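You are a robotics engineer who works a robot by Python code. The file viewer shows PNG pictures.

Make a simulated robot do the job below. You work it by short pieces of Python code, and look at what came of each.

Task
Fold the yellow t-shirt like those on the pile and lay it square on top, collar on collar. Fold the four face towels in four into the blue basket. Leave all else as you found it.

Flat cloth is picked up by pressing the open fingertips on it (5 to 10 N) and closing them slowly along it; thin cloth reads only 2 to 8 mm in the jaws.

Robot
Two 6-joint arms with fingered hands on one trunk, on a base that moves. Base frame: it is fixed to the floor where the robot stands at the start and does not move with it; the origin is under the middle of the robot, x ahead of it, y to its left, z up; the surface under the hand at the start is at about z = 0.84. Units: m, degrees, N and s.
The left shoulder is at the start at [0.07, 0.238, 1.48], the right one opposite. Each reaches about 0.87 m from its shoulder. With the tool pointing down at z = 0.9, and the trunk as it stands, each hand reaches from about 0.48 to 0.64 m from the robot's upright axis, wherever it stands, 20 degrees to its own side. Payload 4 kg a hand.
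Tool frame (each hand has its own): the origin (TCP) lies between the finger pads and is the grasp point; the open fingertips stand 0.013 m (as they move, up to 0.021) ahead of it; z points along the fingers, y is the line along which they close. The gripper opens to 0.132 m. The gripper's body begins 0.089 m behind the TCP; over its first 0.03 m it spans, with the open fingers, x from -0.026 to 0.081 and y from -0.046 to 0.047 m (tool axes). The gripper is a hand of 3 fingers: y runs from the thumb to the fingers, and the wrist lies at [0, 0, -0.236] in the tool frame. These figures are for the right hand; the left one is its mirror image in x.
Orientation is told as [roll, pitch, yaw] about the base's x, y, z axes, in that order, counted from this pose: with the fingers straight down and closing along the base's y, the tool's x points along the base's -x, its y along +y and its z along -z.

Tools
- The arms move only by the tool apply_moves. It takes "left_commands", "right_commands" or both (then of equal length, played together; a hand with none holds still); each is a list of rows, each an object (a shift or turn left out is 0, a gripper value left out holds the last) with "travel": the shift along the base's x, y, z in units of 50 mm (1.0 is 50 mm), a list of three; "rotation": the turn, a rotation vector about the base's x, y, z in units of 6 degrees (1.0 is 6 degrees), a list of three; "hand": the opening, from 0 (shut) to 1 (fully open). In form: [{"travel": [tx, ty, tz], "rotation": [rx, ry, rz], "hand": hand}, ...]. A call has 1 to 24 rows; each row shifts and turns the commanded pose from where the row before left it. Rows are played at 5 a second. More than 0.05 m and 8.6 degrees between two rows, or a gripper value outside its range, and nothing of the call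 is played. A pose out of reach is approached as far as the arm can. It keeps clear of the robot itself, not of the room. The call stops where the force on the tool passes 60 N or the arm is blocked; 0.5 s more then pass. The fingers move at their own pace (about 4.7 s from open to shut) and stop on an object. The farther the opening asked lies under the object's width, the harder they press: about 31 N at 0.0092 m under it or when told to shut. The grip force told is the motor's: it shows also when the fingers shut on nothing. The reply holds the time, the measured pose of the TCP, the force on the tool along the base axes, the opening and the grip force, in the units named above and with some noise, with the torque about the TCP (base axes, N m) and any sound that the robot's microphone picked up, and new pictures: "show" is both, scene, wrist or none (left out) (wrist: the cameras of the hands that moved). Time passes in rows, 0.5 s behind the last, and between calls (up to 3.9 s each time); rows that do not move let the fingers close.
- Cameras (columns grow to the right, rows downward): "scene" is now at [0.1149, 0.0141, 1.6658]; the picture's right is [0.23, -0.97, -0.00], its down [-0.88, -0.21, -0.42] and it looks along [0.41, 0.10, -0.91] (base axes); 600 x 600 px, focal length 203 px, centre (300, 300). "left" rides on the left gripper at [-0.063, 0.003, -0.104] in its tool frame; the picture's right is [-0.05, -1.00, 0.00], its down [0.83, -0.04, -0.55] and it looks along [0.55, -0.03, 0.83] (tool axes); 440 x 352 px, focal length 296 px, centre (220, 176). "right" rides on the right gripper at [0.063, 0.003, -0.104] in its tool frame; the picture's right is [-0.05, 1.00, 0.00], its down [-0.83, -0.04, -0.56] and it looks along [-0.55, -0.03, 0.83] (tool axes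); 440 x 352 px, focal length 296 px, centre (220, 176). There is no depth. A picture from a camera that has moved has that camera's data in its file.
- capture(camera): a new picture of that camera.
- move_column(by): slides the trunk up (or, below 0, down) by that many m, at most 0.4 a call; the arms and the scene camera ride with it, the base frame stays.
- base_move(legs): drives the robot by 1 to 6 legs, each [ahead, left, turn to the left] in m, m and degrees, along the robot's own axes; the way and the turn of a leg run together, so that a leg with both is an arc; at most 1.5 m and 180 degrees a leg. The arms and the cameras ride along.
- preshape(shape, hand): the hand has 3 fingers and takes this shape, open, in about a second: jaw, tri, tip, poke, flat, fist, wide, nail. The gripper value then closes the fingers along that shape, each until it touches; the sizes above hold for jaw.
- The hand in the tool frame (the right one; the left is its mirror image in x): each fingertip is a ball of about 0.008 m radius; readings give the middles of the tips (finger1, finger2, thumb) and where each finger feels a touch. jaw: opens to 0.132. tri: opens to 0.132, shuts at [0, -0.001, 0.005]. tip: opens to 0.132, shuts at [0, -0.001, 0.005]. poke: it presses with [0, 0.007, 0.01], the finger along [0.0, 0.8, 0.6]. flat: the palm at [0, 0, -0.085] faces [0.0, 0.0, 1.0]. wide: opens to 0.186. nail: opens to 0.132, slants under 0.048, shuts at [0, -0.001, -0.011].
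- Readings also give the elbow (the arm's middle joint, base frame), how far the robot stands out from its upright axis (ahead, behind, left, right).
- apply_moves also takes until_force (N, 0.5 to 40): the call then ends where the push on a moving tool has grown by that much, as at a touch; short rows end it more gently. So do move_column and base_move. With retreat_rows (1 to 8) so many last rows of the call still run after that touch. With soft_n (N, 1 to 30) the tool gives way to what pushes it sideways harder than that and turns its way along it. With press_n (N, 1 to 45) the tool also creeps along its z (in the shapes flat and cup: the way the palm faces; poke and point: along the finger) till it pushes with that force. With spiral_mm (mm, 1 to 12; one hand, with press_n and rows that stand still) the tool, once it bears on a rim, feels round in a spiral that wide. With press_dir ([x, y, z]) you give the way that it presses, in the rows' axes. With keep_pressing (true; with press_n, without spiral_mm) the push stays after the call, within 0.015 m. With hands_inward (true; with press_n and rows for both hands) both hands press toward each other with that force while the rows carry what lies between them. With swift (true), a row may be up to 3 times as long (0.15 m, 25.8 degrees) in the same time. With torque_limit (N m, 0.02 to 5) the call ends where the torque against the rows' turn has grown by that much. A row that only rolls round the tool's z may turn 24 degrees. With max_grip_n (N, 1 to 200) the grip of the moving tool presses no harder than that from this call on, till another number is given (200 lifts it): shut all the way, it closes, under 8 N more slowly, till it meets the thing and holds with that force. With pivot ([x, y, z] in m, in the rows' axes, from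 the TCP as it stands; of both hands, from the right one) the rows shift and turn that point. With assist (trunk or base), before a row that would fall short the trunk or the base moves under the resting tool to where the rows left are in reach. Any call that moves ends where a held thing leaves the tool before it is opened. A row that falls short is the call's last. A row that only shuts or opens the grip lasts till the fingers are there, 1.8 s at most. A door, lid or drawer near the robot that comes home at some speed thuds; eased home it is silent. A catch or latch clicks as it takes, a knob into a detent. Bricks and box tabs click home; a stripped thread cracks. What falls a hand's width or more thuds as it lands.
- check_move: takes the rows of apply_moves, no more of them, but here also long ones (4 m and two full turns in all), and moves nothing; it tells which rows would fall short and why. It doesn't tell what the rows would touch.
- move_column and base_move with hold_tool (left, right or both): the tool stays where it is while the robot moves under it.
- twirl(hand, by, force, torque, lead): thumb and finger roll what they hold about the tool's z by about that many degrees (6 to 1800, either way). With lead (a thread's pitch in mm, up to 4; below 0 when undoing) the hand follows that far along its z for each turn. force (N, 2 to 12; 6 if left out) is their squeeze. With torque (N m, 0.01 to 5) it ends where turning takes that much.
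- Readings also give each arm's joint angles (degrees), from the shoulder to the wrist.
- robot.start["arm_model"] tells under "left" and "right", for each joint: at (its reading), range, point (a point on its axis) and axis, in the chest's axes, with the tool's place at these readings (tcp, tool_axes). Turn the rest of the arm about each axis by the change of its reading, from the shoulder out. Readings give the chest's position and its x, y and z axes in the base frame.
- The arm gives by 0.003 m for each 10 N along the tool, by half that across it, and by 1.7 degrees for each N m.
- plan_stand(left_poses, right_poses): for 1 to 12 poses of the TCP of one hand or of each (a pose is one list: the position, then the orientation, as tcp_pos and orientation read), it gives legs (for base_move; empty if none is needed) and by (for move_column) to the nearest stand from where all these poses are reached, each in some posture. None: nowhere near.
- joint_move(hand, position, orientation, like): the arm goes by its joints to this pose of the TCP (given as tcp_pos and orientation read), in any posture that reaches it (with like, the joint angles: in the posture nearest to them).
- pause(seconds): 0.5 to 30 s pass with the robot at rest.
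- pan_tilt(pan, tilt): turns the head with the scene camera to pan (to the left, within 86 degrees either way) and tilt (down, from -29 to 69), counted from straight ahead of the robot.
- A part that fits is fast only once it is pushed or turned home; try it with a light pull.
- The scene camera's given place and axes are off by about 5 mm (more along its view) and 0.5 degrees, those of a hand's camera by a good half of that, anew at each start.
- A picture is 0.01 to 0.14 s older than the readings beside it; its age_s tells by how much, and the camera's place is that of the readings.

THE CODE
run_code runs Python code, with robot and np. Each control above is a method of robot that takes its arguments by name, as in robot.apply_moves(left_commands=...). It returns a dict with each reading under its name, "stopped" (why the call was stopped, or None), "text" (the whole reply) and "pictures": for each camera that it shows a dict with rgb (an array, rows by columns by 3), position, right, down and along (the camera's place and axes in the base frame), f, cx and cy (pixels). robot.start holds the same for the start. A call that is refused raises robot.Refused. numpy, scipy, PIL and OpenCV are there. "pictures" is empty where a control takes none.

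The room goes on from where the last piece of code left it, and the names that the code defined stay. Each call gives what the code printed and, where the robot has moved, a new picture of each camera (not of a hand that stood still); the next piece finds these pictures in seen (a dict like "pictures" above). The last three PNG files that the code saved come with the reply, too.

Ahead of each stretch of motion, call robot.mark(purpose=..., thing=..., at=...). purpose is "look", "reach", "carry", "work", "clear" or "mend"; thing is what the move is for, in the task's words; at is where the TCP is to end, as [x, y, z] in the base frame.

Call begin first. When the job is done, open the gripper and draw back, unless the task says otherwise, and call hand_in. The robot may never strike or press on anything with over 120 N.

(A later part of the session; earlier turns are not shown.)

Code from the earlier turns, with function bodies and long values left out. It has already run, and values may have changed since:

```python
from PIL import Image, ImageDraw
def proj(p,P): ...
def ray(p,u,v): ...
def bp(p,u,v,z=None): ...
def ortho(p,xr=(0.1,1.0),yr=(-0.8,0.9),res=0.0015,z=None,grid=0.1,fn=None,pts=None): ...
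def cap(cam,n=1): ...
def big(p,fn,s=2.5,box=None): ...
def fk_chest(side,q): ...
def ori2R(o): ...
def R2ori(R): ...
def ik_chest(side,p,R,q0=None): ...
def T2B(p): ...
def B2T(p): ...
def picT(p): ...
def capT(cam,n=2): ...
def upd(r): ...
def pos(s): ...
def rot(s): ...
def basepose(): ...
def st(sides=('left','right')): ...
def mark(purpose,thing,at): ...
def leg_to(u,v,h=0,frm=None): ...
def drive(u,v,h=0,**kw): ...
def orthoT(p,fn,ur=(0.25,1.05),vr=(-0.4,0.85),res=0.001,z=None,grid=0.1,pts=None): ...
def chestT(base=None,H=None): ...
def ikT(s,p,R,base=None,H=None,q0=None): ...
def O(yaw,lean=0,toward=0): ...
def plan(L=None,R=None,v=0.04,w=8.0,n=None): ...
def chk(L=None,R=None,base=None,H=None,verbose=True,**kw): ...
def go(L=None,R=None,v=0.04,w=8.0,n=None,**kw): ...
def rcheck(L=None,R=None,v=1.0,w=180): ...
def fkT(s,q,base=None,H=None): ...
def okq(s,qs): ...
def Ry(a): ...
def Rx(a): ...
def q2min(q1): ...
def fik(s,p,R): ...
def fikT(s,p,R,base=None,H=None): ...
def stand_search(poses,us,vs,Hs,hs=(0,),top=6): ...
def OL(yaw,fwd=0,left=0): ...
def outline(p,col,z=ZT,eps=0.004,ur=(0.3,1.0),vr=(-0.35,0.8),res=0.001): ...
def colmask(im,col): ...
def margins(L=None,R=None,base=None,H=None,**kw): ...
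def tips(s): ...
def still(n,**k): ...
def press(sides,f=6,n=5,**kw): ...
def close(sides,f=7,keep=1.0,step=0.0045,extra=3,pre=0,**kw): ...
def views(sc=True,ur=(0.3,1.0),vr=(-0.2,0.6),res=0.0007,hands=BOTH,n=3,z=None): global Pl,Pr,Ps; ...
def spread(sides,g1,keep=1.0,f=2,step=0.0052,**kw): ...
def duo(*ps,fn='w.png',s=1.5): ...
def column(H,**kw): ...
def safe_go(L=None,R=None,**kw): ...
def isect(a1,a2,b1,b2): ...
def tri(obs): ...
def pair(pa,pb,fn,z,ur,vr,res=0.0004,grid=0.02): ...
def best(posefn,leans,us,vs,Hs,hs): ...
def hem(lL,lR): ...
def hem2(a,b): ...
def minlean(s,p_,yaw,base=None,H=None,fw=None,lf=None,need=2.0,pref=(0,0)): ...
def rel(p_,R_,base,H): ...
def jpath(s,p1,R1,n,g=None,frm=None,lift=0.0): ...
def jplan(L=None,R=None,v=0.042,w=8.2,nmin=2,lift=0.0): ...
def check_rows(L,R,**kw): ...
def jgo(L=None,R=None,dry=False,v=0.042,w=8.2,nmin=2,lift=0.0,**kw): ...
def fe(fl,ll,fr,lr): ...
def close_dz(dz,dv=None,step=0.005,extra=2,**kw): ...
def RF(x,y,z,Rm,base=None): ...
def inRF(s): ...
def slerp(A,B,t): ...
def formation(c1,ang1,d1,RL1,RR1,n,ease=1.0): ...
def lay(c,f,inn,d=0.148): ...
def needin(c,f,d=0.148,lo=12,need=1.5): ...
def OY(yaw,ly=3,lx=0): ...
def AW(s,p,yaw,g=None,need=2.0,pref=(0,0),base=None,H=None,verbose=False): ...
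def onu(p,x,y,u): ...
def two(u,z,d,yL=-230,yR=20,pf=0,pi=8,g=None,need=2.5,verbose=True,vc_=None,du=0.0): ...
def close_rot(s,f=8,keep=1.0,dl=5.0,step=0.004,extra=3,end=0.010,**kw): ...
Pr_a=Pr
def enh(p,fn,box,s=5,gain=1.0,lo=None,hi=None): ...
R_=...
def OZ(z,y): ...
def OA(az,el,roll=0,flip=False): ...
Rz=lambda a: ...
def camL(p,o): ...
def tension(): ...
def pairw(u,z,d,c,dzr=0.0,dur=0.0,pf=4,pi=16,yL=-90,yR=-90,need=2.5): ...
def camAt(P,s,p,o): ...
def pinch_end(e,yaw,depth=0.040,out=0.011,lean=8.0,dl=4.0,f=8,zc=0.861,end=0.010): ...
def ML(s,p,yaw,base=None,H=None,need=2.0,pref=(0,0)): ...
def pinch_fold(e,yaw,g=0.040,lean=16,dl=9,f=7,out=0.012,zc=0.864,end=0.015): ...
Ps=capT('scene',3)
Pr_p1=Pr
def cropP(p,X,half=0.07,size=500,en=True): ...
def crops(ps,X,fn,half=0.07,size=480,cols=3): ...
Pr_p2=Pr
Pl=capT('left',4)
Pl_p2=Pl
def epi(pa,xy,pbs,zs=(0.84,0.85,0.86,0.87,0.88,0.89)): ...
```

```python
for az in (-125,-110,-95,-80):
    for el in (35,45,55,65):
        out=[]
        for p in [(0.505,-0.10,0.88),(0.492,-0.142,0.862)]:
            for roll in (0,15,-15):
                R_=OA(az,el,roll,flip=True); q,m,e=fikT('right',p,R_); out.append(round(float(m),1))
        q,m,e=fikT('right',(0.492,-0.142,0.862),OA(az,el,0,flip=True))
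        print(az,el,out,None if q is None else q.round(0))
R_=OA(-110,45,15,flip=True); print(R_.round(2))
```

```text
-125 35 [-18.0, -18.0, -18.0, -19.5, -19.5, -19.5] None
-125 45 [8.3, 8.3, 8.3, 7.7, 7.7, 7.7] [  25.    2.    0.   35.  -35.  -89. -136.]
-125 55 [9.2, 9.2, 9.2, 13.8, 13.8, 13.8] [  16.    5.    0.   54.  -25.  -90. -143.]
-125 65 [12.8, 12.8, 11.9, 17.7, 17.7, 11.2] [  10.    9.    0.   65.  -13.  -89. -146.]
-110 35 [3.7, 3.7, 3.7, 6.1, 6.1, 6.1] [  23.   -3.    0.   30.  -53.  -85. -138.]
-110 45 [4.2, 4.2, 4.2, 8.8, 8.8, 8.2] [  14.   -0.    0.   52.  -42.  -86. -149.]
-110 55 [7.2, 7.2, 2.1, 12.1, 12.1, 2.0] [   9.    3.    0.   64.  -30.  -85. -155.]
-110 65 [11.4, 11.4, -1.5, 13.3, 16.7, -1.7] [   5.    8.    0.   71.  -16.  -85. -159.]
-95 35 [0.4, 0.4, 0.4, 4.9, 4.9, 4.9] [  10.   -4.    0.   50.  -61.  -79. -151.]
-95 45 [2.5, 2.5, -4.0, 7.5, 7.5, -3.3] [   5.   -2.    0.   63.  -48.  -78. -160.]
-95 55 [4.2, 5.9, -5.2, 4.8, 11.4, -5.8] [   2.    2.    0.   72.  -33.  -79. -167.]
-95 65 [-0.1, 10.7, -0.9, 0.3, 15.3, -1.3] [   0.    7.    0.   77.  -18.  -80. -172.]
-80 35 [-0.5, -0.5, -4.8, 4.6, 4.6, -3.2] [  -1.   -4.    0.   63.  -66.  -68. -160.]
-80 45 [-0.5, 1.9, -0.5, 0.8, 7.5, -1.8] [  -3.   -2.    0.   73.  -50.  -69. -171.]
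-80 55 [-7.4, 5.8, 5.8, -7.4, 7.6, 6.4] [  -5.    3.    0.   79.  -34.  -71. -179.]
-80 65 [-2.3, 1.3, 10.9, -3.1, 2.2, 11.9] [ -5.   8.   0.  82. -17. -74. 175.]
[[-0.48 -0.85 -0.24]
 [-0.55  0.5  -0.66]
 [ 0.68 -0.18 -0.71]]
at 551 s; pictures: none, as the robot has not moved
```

```python
RG=OA(-119,47,0,flip=True); TG=np.array([0.490,-0.144,0.864]); ad=np.array([np.cos(np.radians(-119)),np.sin(np.radians(-119)),0])
mark('reach','pink face towel',TG)
P0=TG-ad*0.052+[0,0,0.014]
WL,WR=jgo(R=(P0,RG,0.026),dry=True,lift=0.015)
print([w[0].round(3).tolist() for w in WR][::2])
```

```text
every row is in reach
right fingertips at the last pose, as now bent (base frame): [[0.445, -0.215, 0.882], [0.457, -0.202, 0.866], [0.493, -0.247, 0.875]] {'right': (6.8, 21, 22)} min z {'right': np.float64(0.878)}
[[0.464, -0.139, 0.95], [0.469, -0.143, 0.94], [0.474, -0.145, 0.932], [0.478, -0.145, 0.924], [0.483, -0.144, 0.916], [0.487, -0.14, 0.908], [0.492, -0.135, 0.901], [0.496, -0.129, 0.895], [0.501, -0.121, 0.889], [0.507, -0.113, 0.883], [0.512, -0.103, 0.879]]
at 551 s; pictures: scene
```

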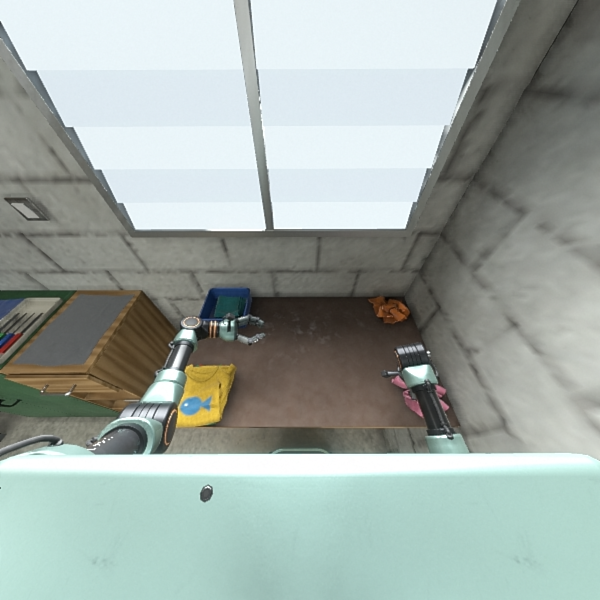

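```python
def bow(W,off,power=1.0):
    n=len(W); return [(w[0]+np.array(off)*np.sin(np.pi*((i+1)/n)**power),)+tuple(w[1:]) for i,w in enumerate(W)]
WR2=bow(WR,(0.005,0.03,0.018),1.3)
print([w[0].round(3).tolist() for w in WR2][::2]); print(check_rows(None,WR2,v=0.049,w=8.5)[:60],margins(None,WR2,v=0.049,w=8.5))
if margins(None,WR2,v=0.049,w=8.5)['right'][0]>1:
    go(None,WR2,v=0.049,w=8.5); st(['right'])
    Pr=capT('right',3); Pr_p3=Pr; duo(Pr,s=2.5)
```

```text
[[0.464, -0.137, 0.951], [0.47, -0.136, 0.945], [0.476, -0.132, 0.94], [0.481, -0.126, 0.935], [0.487, -0.119, 0.931], [0.492, -0.111, 0.926], [0.497, -0.105, 0.919], [0.501, -0.1, 0.912], [0.505, -0.098, 0.903], [0.509, -0.097, 0.893], [0.513, -0.098, 0.883]]
every row is in reach
right fingertips at the last pose, as  {'right': (6.3, 20, 22)}
right pos [ 0.5158 -0.0986  0.8774] ori [-0.  43.3 60.7] F [ 1.7 -1.1 -1.1] open 0.0255 grip 0.1 q [21.6, -3.2, 0.0, 44.8, -39.0, -92.2, -141.3]
t 555.8 base [ 0.099  0.248 -0.2  ] H 1.4904 stopped: None
at 556 s; pictures: scene, right, w.png
```

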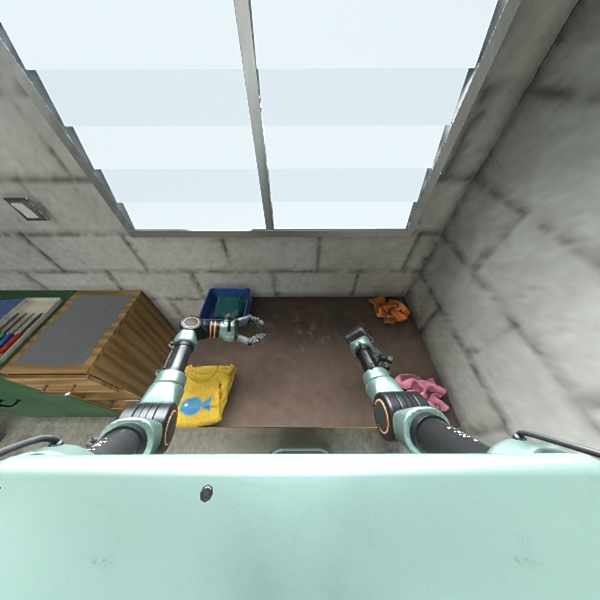

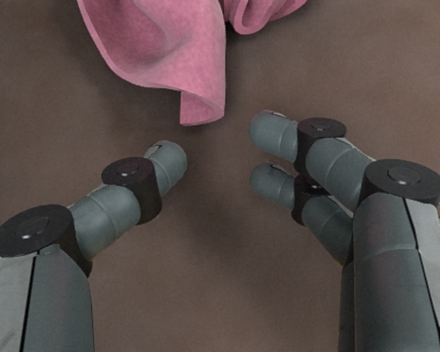

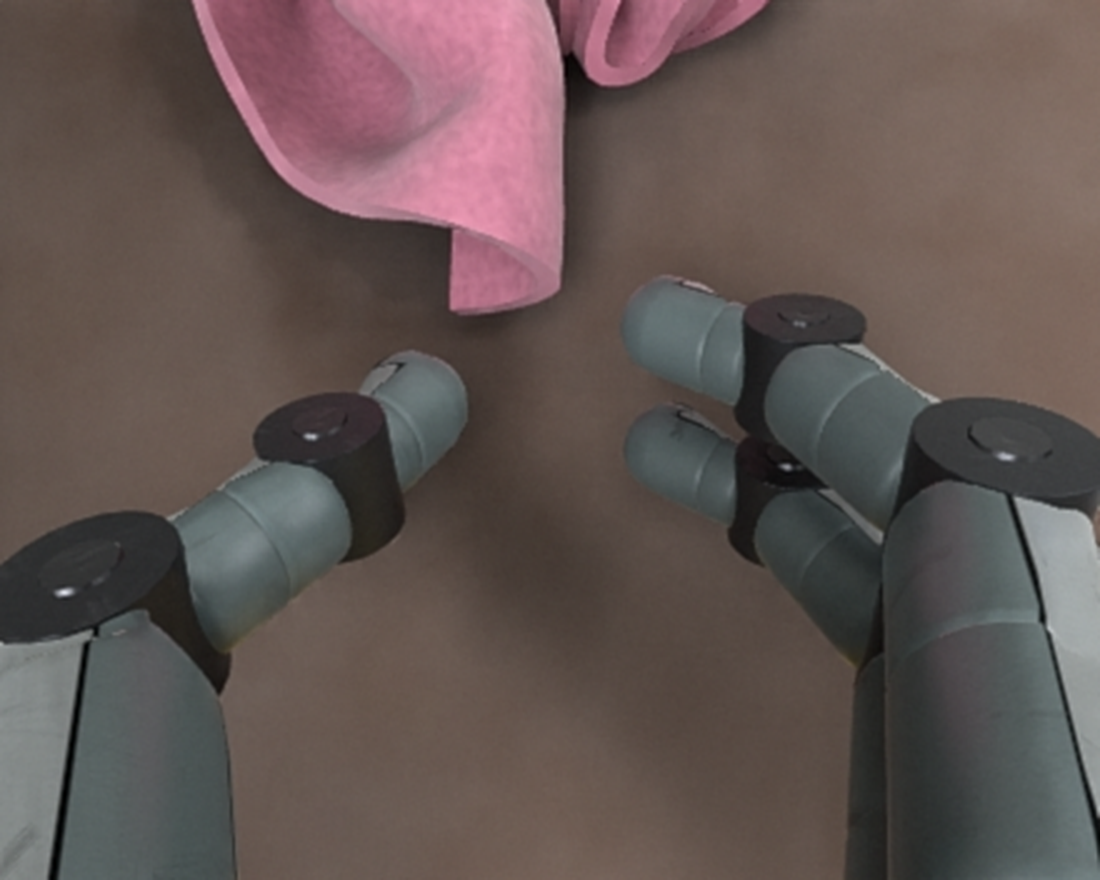

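```python
from PIL import ImageDraw
print(tri([(Pr_p3,(180,124)),(Pr_p2,(305.3,19.8))]),tri([(Pr_p3,(223,113)),(Pr_p2,(278,11))]))
def tipsAt(s,p,R,g):
    sx=1 if s=='right' else -1; h=g/2+0.008
    return np.array([np.array(p)+R@np.array(t) for t in ([0.012*sx,h,0.005],[-0.012*sx,h,0.005],[0,-h-0.001,0.004])])
def overlay(p,pts,fn=None,s=2.5,r=0.008,box=None):
    I=Image.fromarray(p['rgb']); I=I.resize((int(I.width*s),int(I.height*s)),Image.BICUBIC); D=ImageDraw.Draw(I)
    for i,X in enumerate(pts):
        c,d=proj(p,X); rr=r*p['f']/d*s; c=(c+0.5)*s; D.ellipse([c[0]-rr,c[1]-rr,c[0]+rr,c[1]+rr],outline=[(255,255,0),(255,160,0),(0,255,255)][i%3],width=2)
    if box: I=I.crop([int(b*s) for b in box])
    if fn: I.save(fn)
    return I
T3=tipsAt('right',TG,RG,0.026); print(T3.round(4))
overlay(Pr_p3,T3,'o0.png',s=4,box=(80,0,340,180)); overlay(Pr_p2,T3,'o1.png',s=5,box=(200,0,360,130)); _=overlay(Pl_p2,T3,'o2.png',s=10,box=(320,0,400,45))
```

```text
(array([ 0.5193, -0.1415,  0.8313]), [1.6, 1.6]) (array([ 0.4976, -0.1279,  0.8471]), [0.9, 1.0])
[[ 0.4657 -0.1445  0.8685]
 [ 0.4742 -0.1291  0.8522]
 [ 0.5079 -0.1571  0.8611]]
at 556 s; pictures: o0.png, o1.png, o2.png
```

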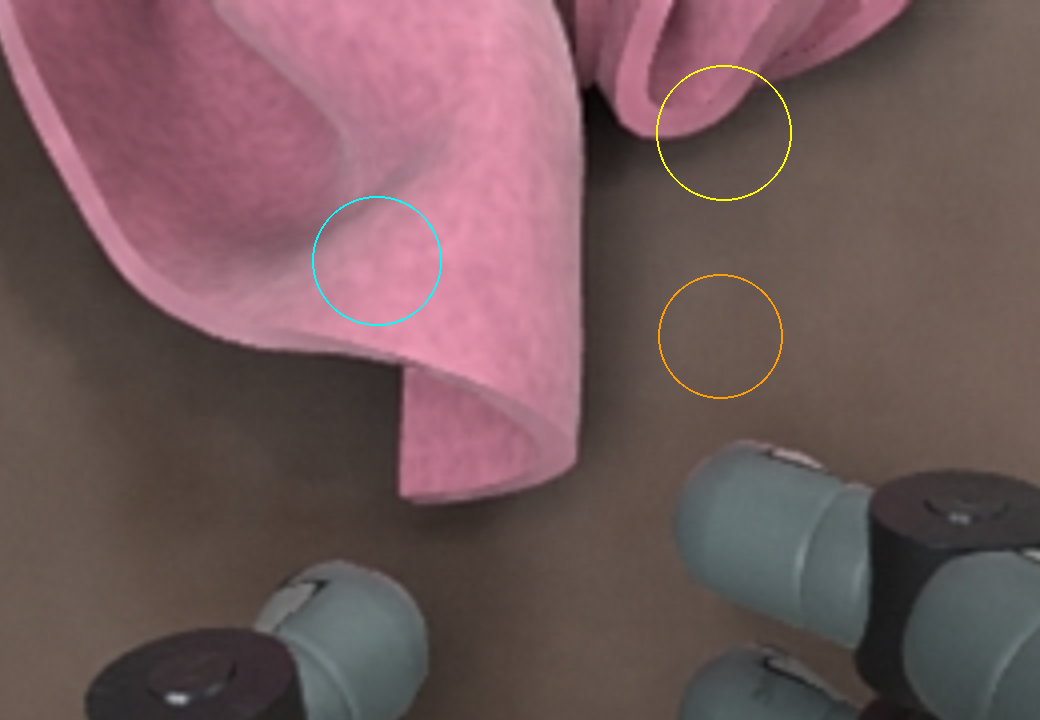

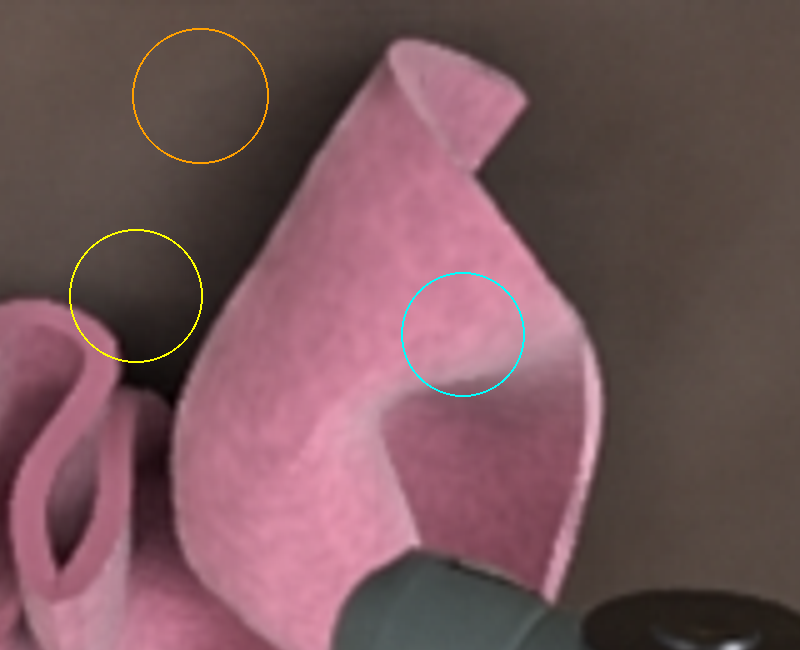

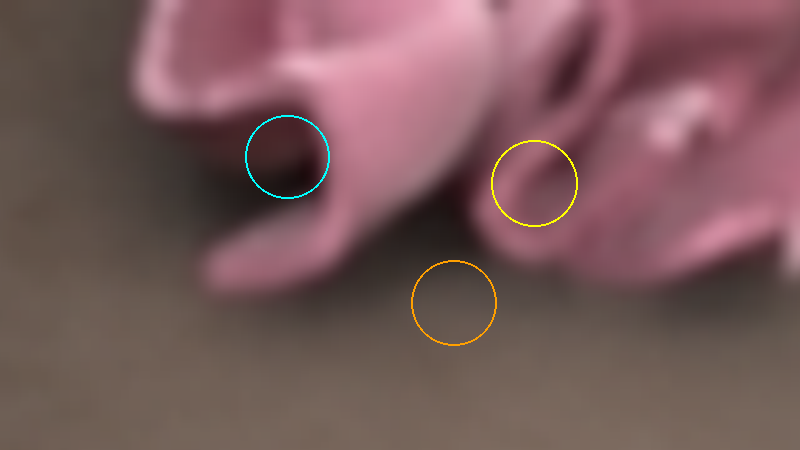

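```python
TG=np.array([0.4915,-0.1425,0.863])
safe_go(None,[(TG-ad*0.032+[0,0,0.001],RG,0.025),(TG,RG,0.025)],v=[0.014,0.012]); st(['right'])
P1=capT('right',2); duo(P1,s=2)
print(tips('right').round(4))
```

```text
right pos [ 0.491  -0.1426  0.8632] ori [ 0.3 42.8 61.4] F [ 1.6 -1.1 -1. ] open 0.0248 grip 0.0 q [16.7, 1.4, 0.0, 49.6, -35.5, -89.7, -144.2]
t 557.1 base [ 0.099  0.248 -0.2  ] H 1.4904 stopped: None
[[ 0.4663 -0.1436  0.8669]
 [ 0.4764 -0.128   0.8508]
 [ 0.5088 -0.1556  0.8602]]
at 557 s; pictures: scene, right, w.png
```

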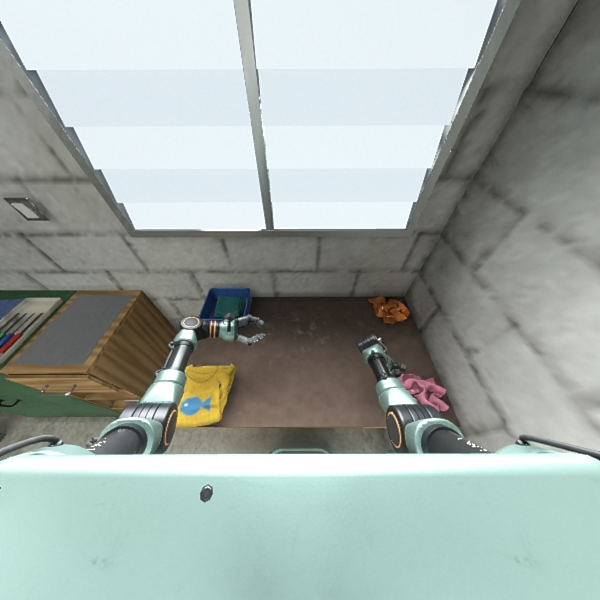

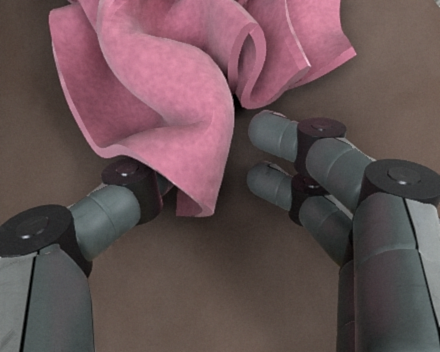

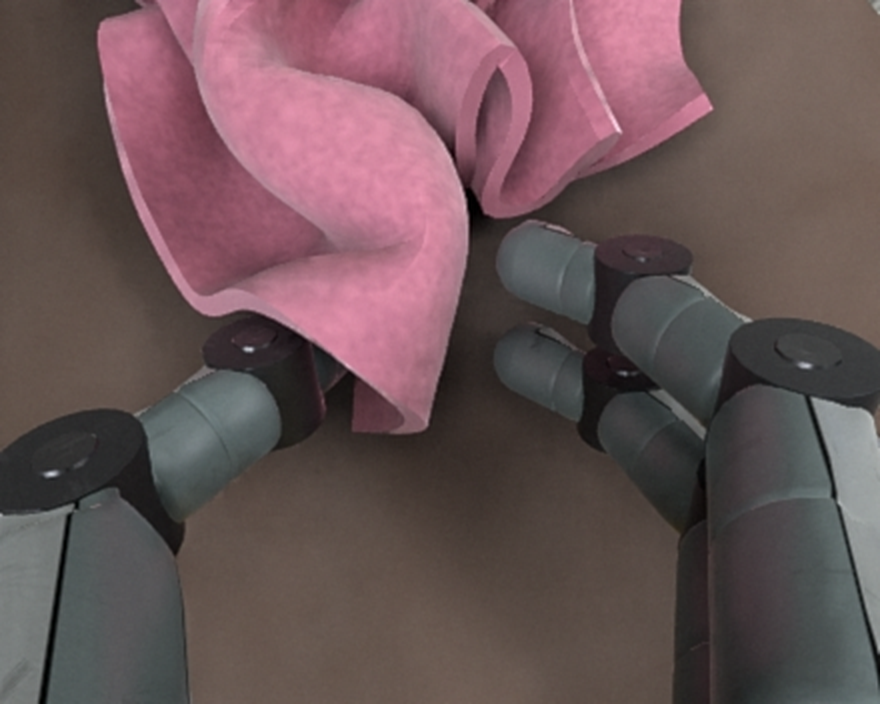

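```python
close(['right'],f=0,keep=0.0,step=0.006,extra=3); st(['right'])
P2=capT('right',2); duo(P2,s=2)
```

```text
right pos [ 0.491  -0.1418  0.8633] ori [ 0.3 42.9 61.4] F [ 1.8 -1.2 -1.2] open 0.0076 grip 31.0 q [16.7, 1.3, 0.0, 49.6, -35.6, -89.8, -144.1]
t 559.5 base [ 0.099  0.248 -0.2  ] H 1.4904 stopped: None
at 560 s; pictures: scene, right, w.png
```

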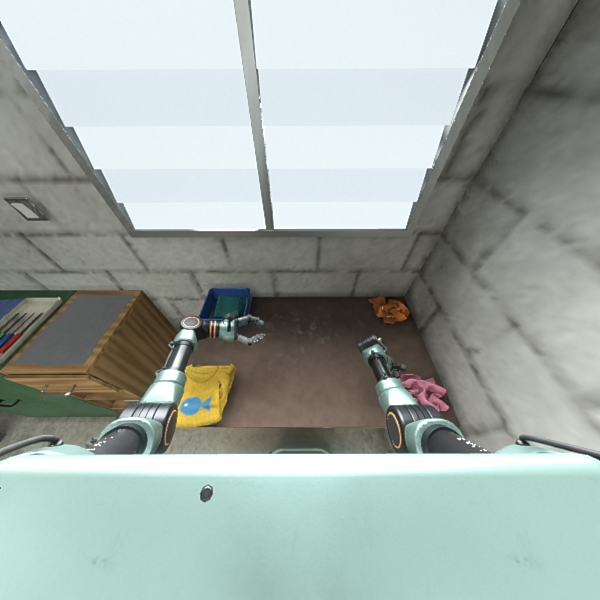

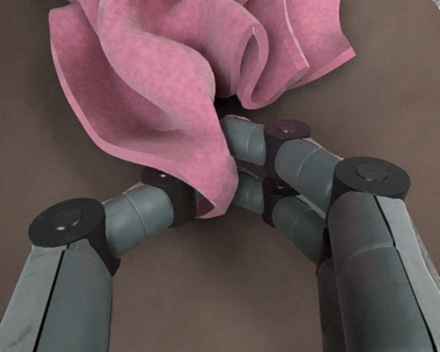

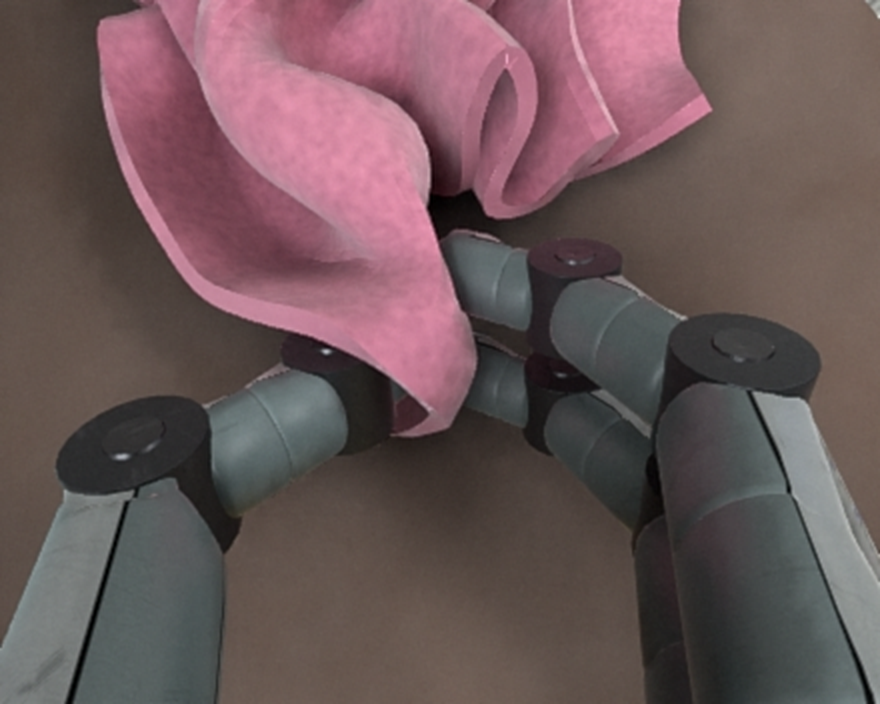

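```python
HP=np.array([0.665,0.137,1.20])
mark('carry','pink face towel',HP)
wp=AW('right',HP,-90,None,need=4,pref=(10,10),verbose=True)
WL,WR=jgo(R=(wp[0],wp[1],None),dry=True)
print([w[0].round(3).tolist() for w in WR][::2])
```

```text
right [0.665 0.137 1.2  ] -90 18 24
every row is in reach
right fingertips at the last pose, as now bent (base frame): [[0.687, -0.026, 1.204], [0.683, -0.048, 1.195], [0.674, -0.034, 1.199]] {'right': (4.0, 24, 25)} min z {'right': np.float64(0.869)}
[[0.503, -0.131, 0.869], [0.527, -0.108, 0.883], [0.55, -0.084, 0.9], [0.573, -0.06, 0.919], [0.594, -0.036, 0.941], [0.613, -0.012, 0.966], [0.63, 0.012, 0.994], [0.645, 0.035, 1.025], [0.656, 0.058, 1.057], [0.664, 0.08, 1.092], [0.668, 0.1, 1.127], [0.669, 0.119, 1.163], [0.665, 0.137, 1.2]]
at 560 s; pictures: scene
```

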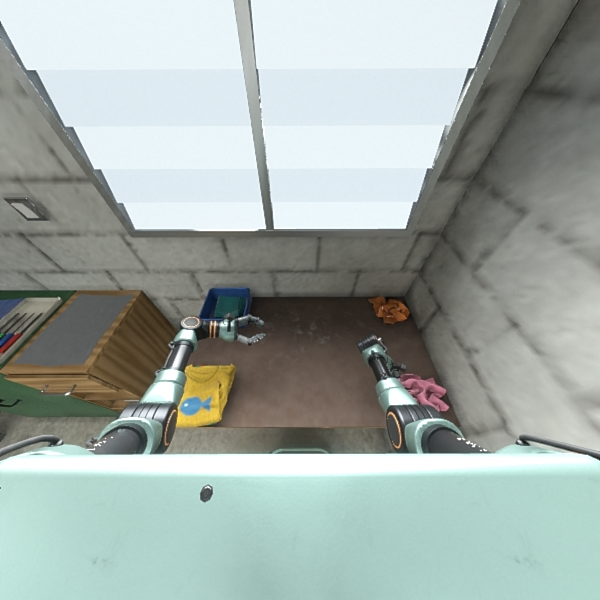

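```python
WR2=bow(WR,(-0.01,-0.01,0.05),0.7)
t=check_rows(None,WR2,v=0.049,w=8.5); m=margins(None,WR2,v=0.049,w=8.5); print(t[:40],m)
if t.startswith('every'):
    go(None,WR2,v=0.049,w=8.5); st(['right'])
    def hang(n=3,half=0.2,dz=-0.17,s='right'):
        global Ps,Pl,Pr
        Ps=capT('scene',4); Pl=capT('left',n); Pr=capT('right',n); duo(Pl,Pr)
        Image.fromarray(cropP(Ps,pos(s)+[0,0,dz],half,900)).save('o0.png')
    hang()
```

```text
every row is in reach
right fingertips a {'right': (4.0, 24, 25)}
right pos [0.6654 0.1368 1.2002] ori [ 18.9  23.7 -86.2] F [-1.6  0.5  0.3] open 0.0055 grip 30.9 q [26.1, -6.7, 0.0, 105.9, 18.4, -111.5, 11.9]
t 566.4 base [ 0.099  0.248 -0.2  ] H 1.4904 stopped: None
at 571 s; pictures: scene, right, w.png, o0.png
```

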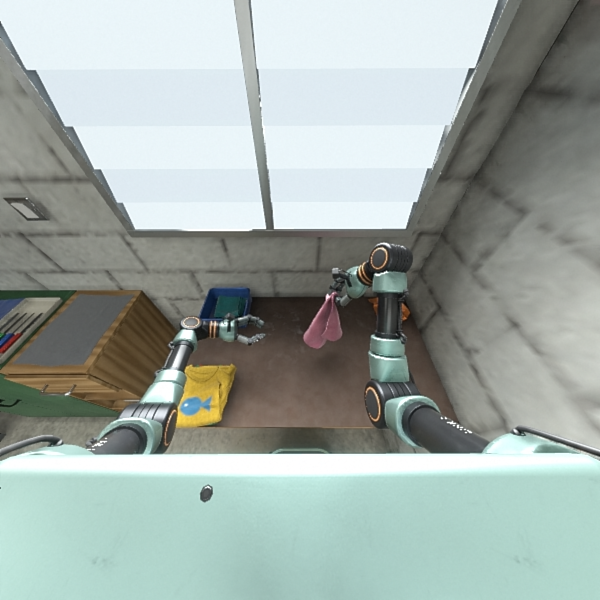

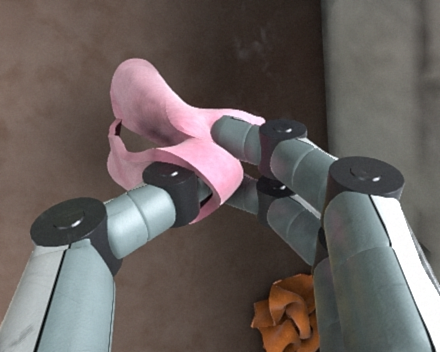

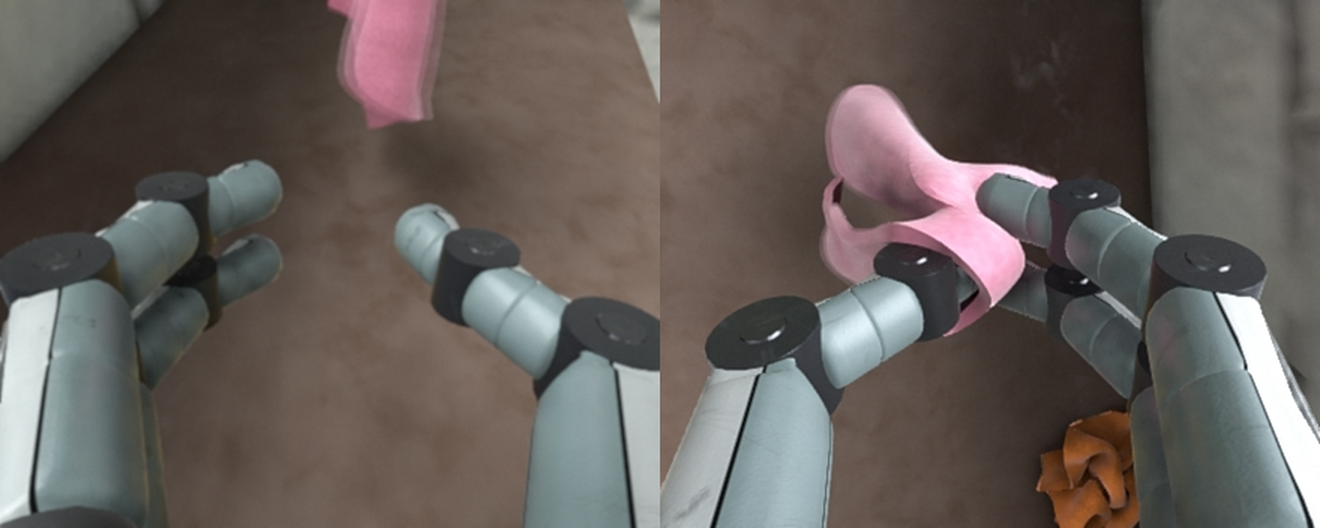

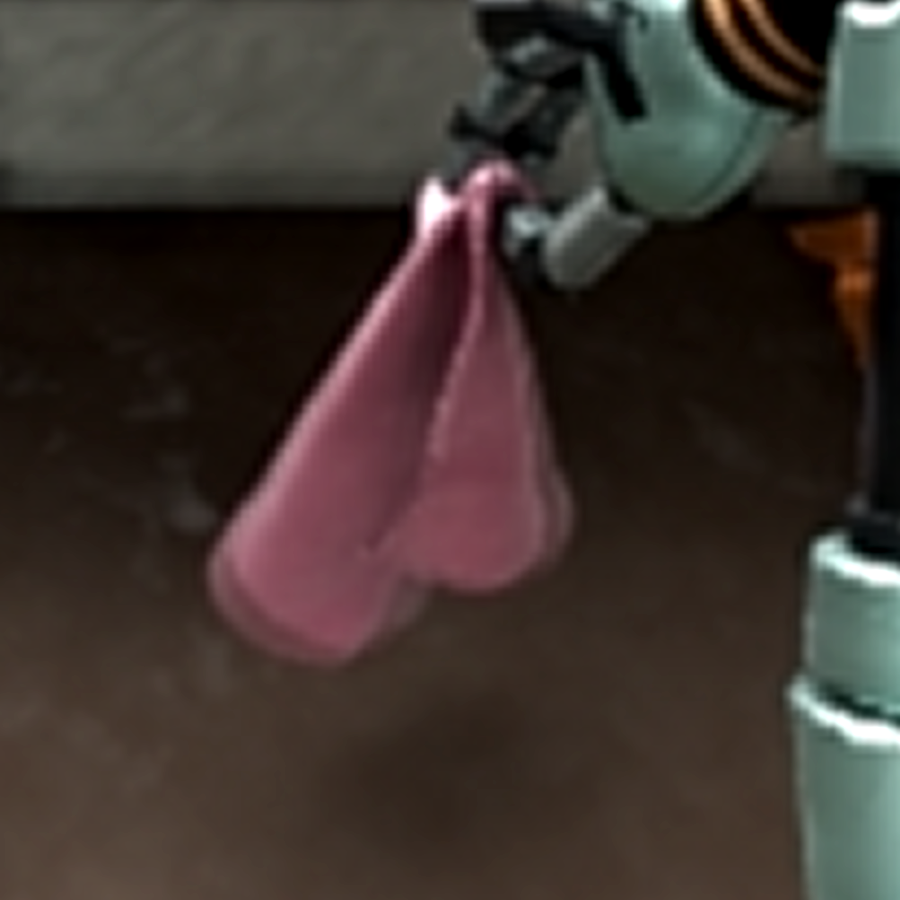

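```python
hang()
enh(Pr,'o1.png',(90,40,290,230),s=5)
Image.fromarray(cropP(Ps,pos('right')+[0,0,-0.17],0.16,1000)).save('o0.png')
```

```text
at 574 s; pictures: w.png, o1.png, o0.png
```

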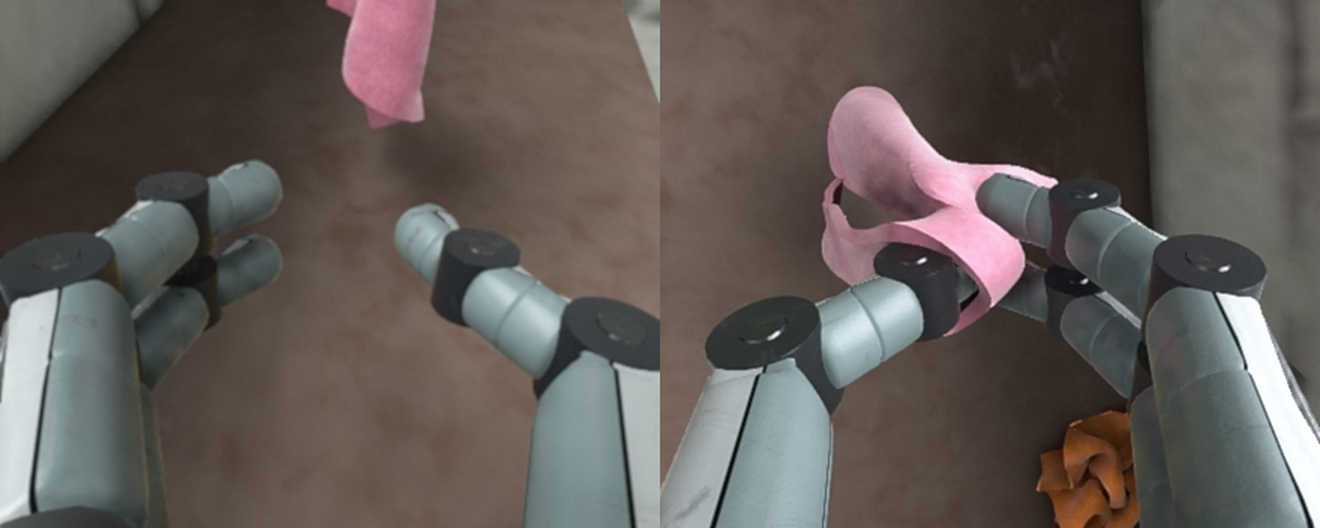

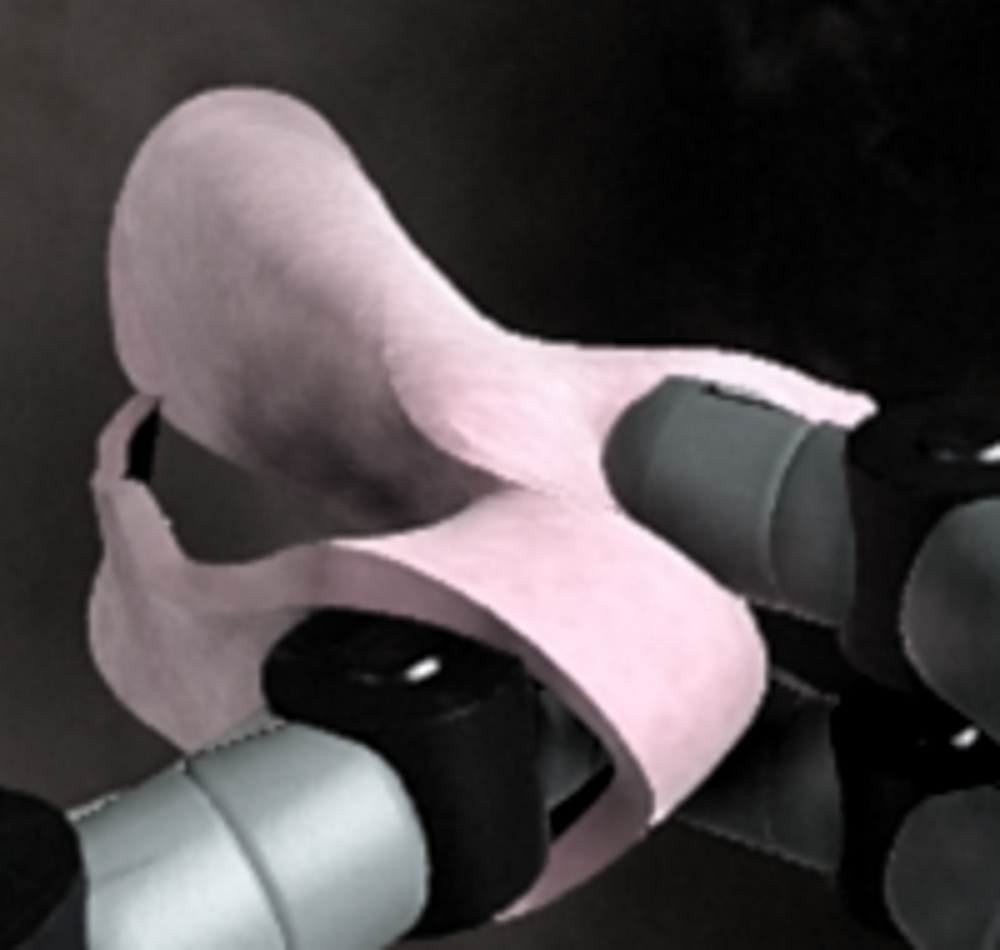

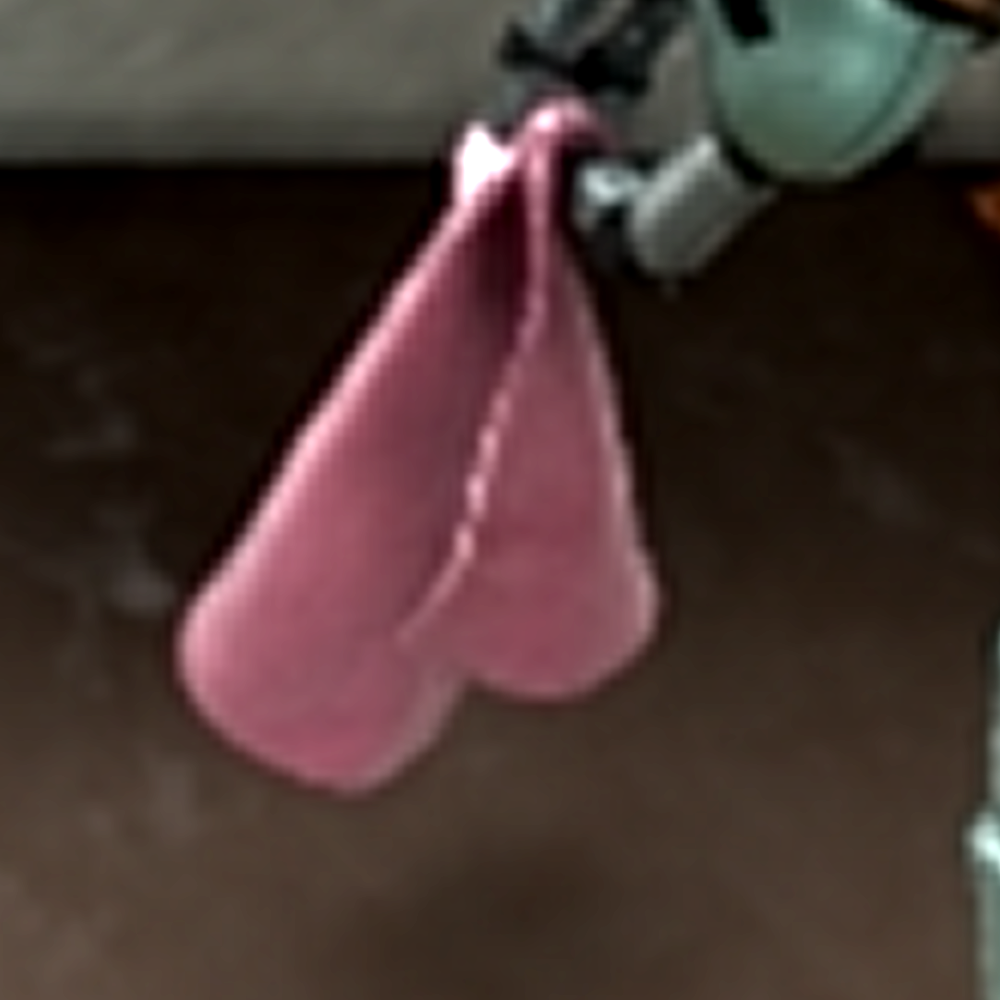

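```python
def unc(p,X,half,size,xy):
    c,d=proj(p,np.array(X,float)); h=half*p['f']/d
    return tuple(c-h+(np.array(xy)+0.5)/size*2*h)
X0=pos('right')+[0,0,-0.17]
U=lambda xy: unc(Ps,X0,0.16,1000,xy)
E=lambda xy: (xy[0]/5+90-0.4,xy[1]/5+40-0.4)
print('corner',tri([(Ps,U((398,642))),(Pr,E((158,398)))]))
print('edge',tri([(Ps,U((468,545))),(Pr,E((135,482)))]), tri([(Ps,U((492,430))),(Pr,E((195,562)))]))
print('lobe tip',tri([(Ps,U((180,640))),(Pr,E((235,88)))]))
print('side lobe',tri([(Ps,U((560,700))),(Pr,E((92,620)))]))
print('low tips',tri([(Ps,U((355,792))),(Pl,(282,80.5))]),tri([(Ps,U((355,792))),(Pl,(247,85))]))
for xy in [(398,642),(430,600),(468,545),(480,480),(492,430),(520,350)]:
    print(xy,[(z,(( proj(Pr,bp(Ps,*U(xy),z))[0]-[90,40])*5).round().tolist()) for z in (0.95,0.98,1.01,1.04,1.07,1.10)])
```

```text
corner (array([0.6241, 0.1684, 1.0109]), [0.6, 2.4])
edge (array([0.6207, 0.153 , 1.074 ]), [0.6, 2.8]) (array([0.6292, 0.1462, 1.1208]), [1.8, 9.7])
lobe tip (array([0.6501, 0.2357, 0.9648]), [0.8, 3.1])
side lobe (array([0.6043, 0.1237, 1.0114]), [0.5, 2.1])
low tips (array([0.6163, 0.179 , 0.9232]), [0.1, 0.5]) (array([0.6442, 0.1725, 0.8957]), [3.0, 10.4])
(398, 642) [(0.95, [326.0, 403.0]), (0.98, [253.0, 390.0]), (1.01, [162.0, 373.0]), (1.04, [47.0, 352.0]), (1.07, [-103.0, 324.0]), (1.1, [-307.0, 286.0])]
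(430, 600) [(0.95, [403.0, 447.0]), (0.98, [335.0, 436.0]), (1.01, [252.0, 423.0]), (1.04, [147.0, 406.0]), (1.07, [10.0, 385.0]), (1.1, [-175.0, 355.0])]
(468, 545) [(0.95, [501.0, 498.0]), (0.98, [441.0, 490.0]), (1.01, [367.0, 481.0]), (1.04, [274.0, 469.0]), (1.07, [153.0, 454.0]), (1.1, [-9.0, 434.0])]
(480, 480) [(0.95, [611.0, 511.0]), (0.98, [558.0, 504.0]), (1.01, [493.0, 496.0]), (1.04, [413.0, 486.0]), (1.07, [308.0, 473.0]), (1.1, [169.0, 455.0])]
(492, 430) [(0.95, [695.0, 524.0]), (0.98, [648.0, 519.0]), (1.01, [590.0, 512.0]), (1.04, [519.0, 503.0]), (1.07, [426.0, 491.0]), (1.1, [303.0, 476.0])]
(520, 350) [(0.95, [830.0, 558.0]), (0.98, [792.0, 555.0]), (1.01, [745.0, 550.0]), (1.04, [687.0, 545.0]), (1.07, [613.0, 537.0]), (1.1, [515.0, 528.0])]
at 574 s; pictures: none, as the robot has not moved
```

```python
for az in (-78,-88,-98):
    print(az,[round(float(fikT('left',p,OA(az,20))[1]),1) for p in [(0.60,0.24,1.04),(0.612,0.143,1.033)]])
mark('reach','pink face towel',(0.612,0.143,1.033))
safe_go([((0.598,0.245,1.045),OA(-84,20),0.024)],None,v=0.04); st(['left'])
hang(); Pl_h=Pl
Image.fromarray(cropP(Ps,X0,0.16,900)).save('o0.png'); enh(Pl,'o1.png',(90,0,350,200),s=4)
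```

```text
-78 [5.1, -6.6]
-88 [6.2, -4.3]
-98 [7.5, 0.5]
left pos [0.598  0.2446 1.0448] ori [ -0.7 -70.  -83.2] F [ 0.7 -0.3  0.4] open 0.0242 grip 0.1 q [10.8, -2.7, 0.0, 74.6, 67.8, -82.0, -1.9]
t 575.6 base [ 0.099  0.248 -0.2  ] H 1.4904 stopped: None
at 577 s; pictures: scene, left, w.png, o0.png, o1.png
```

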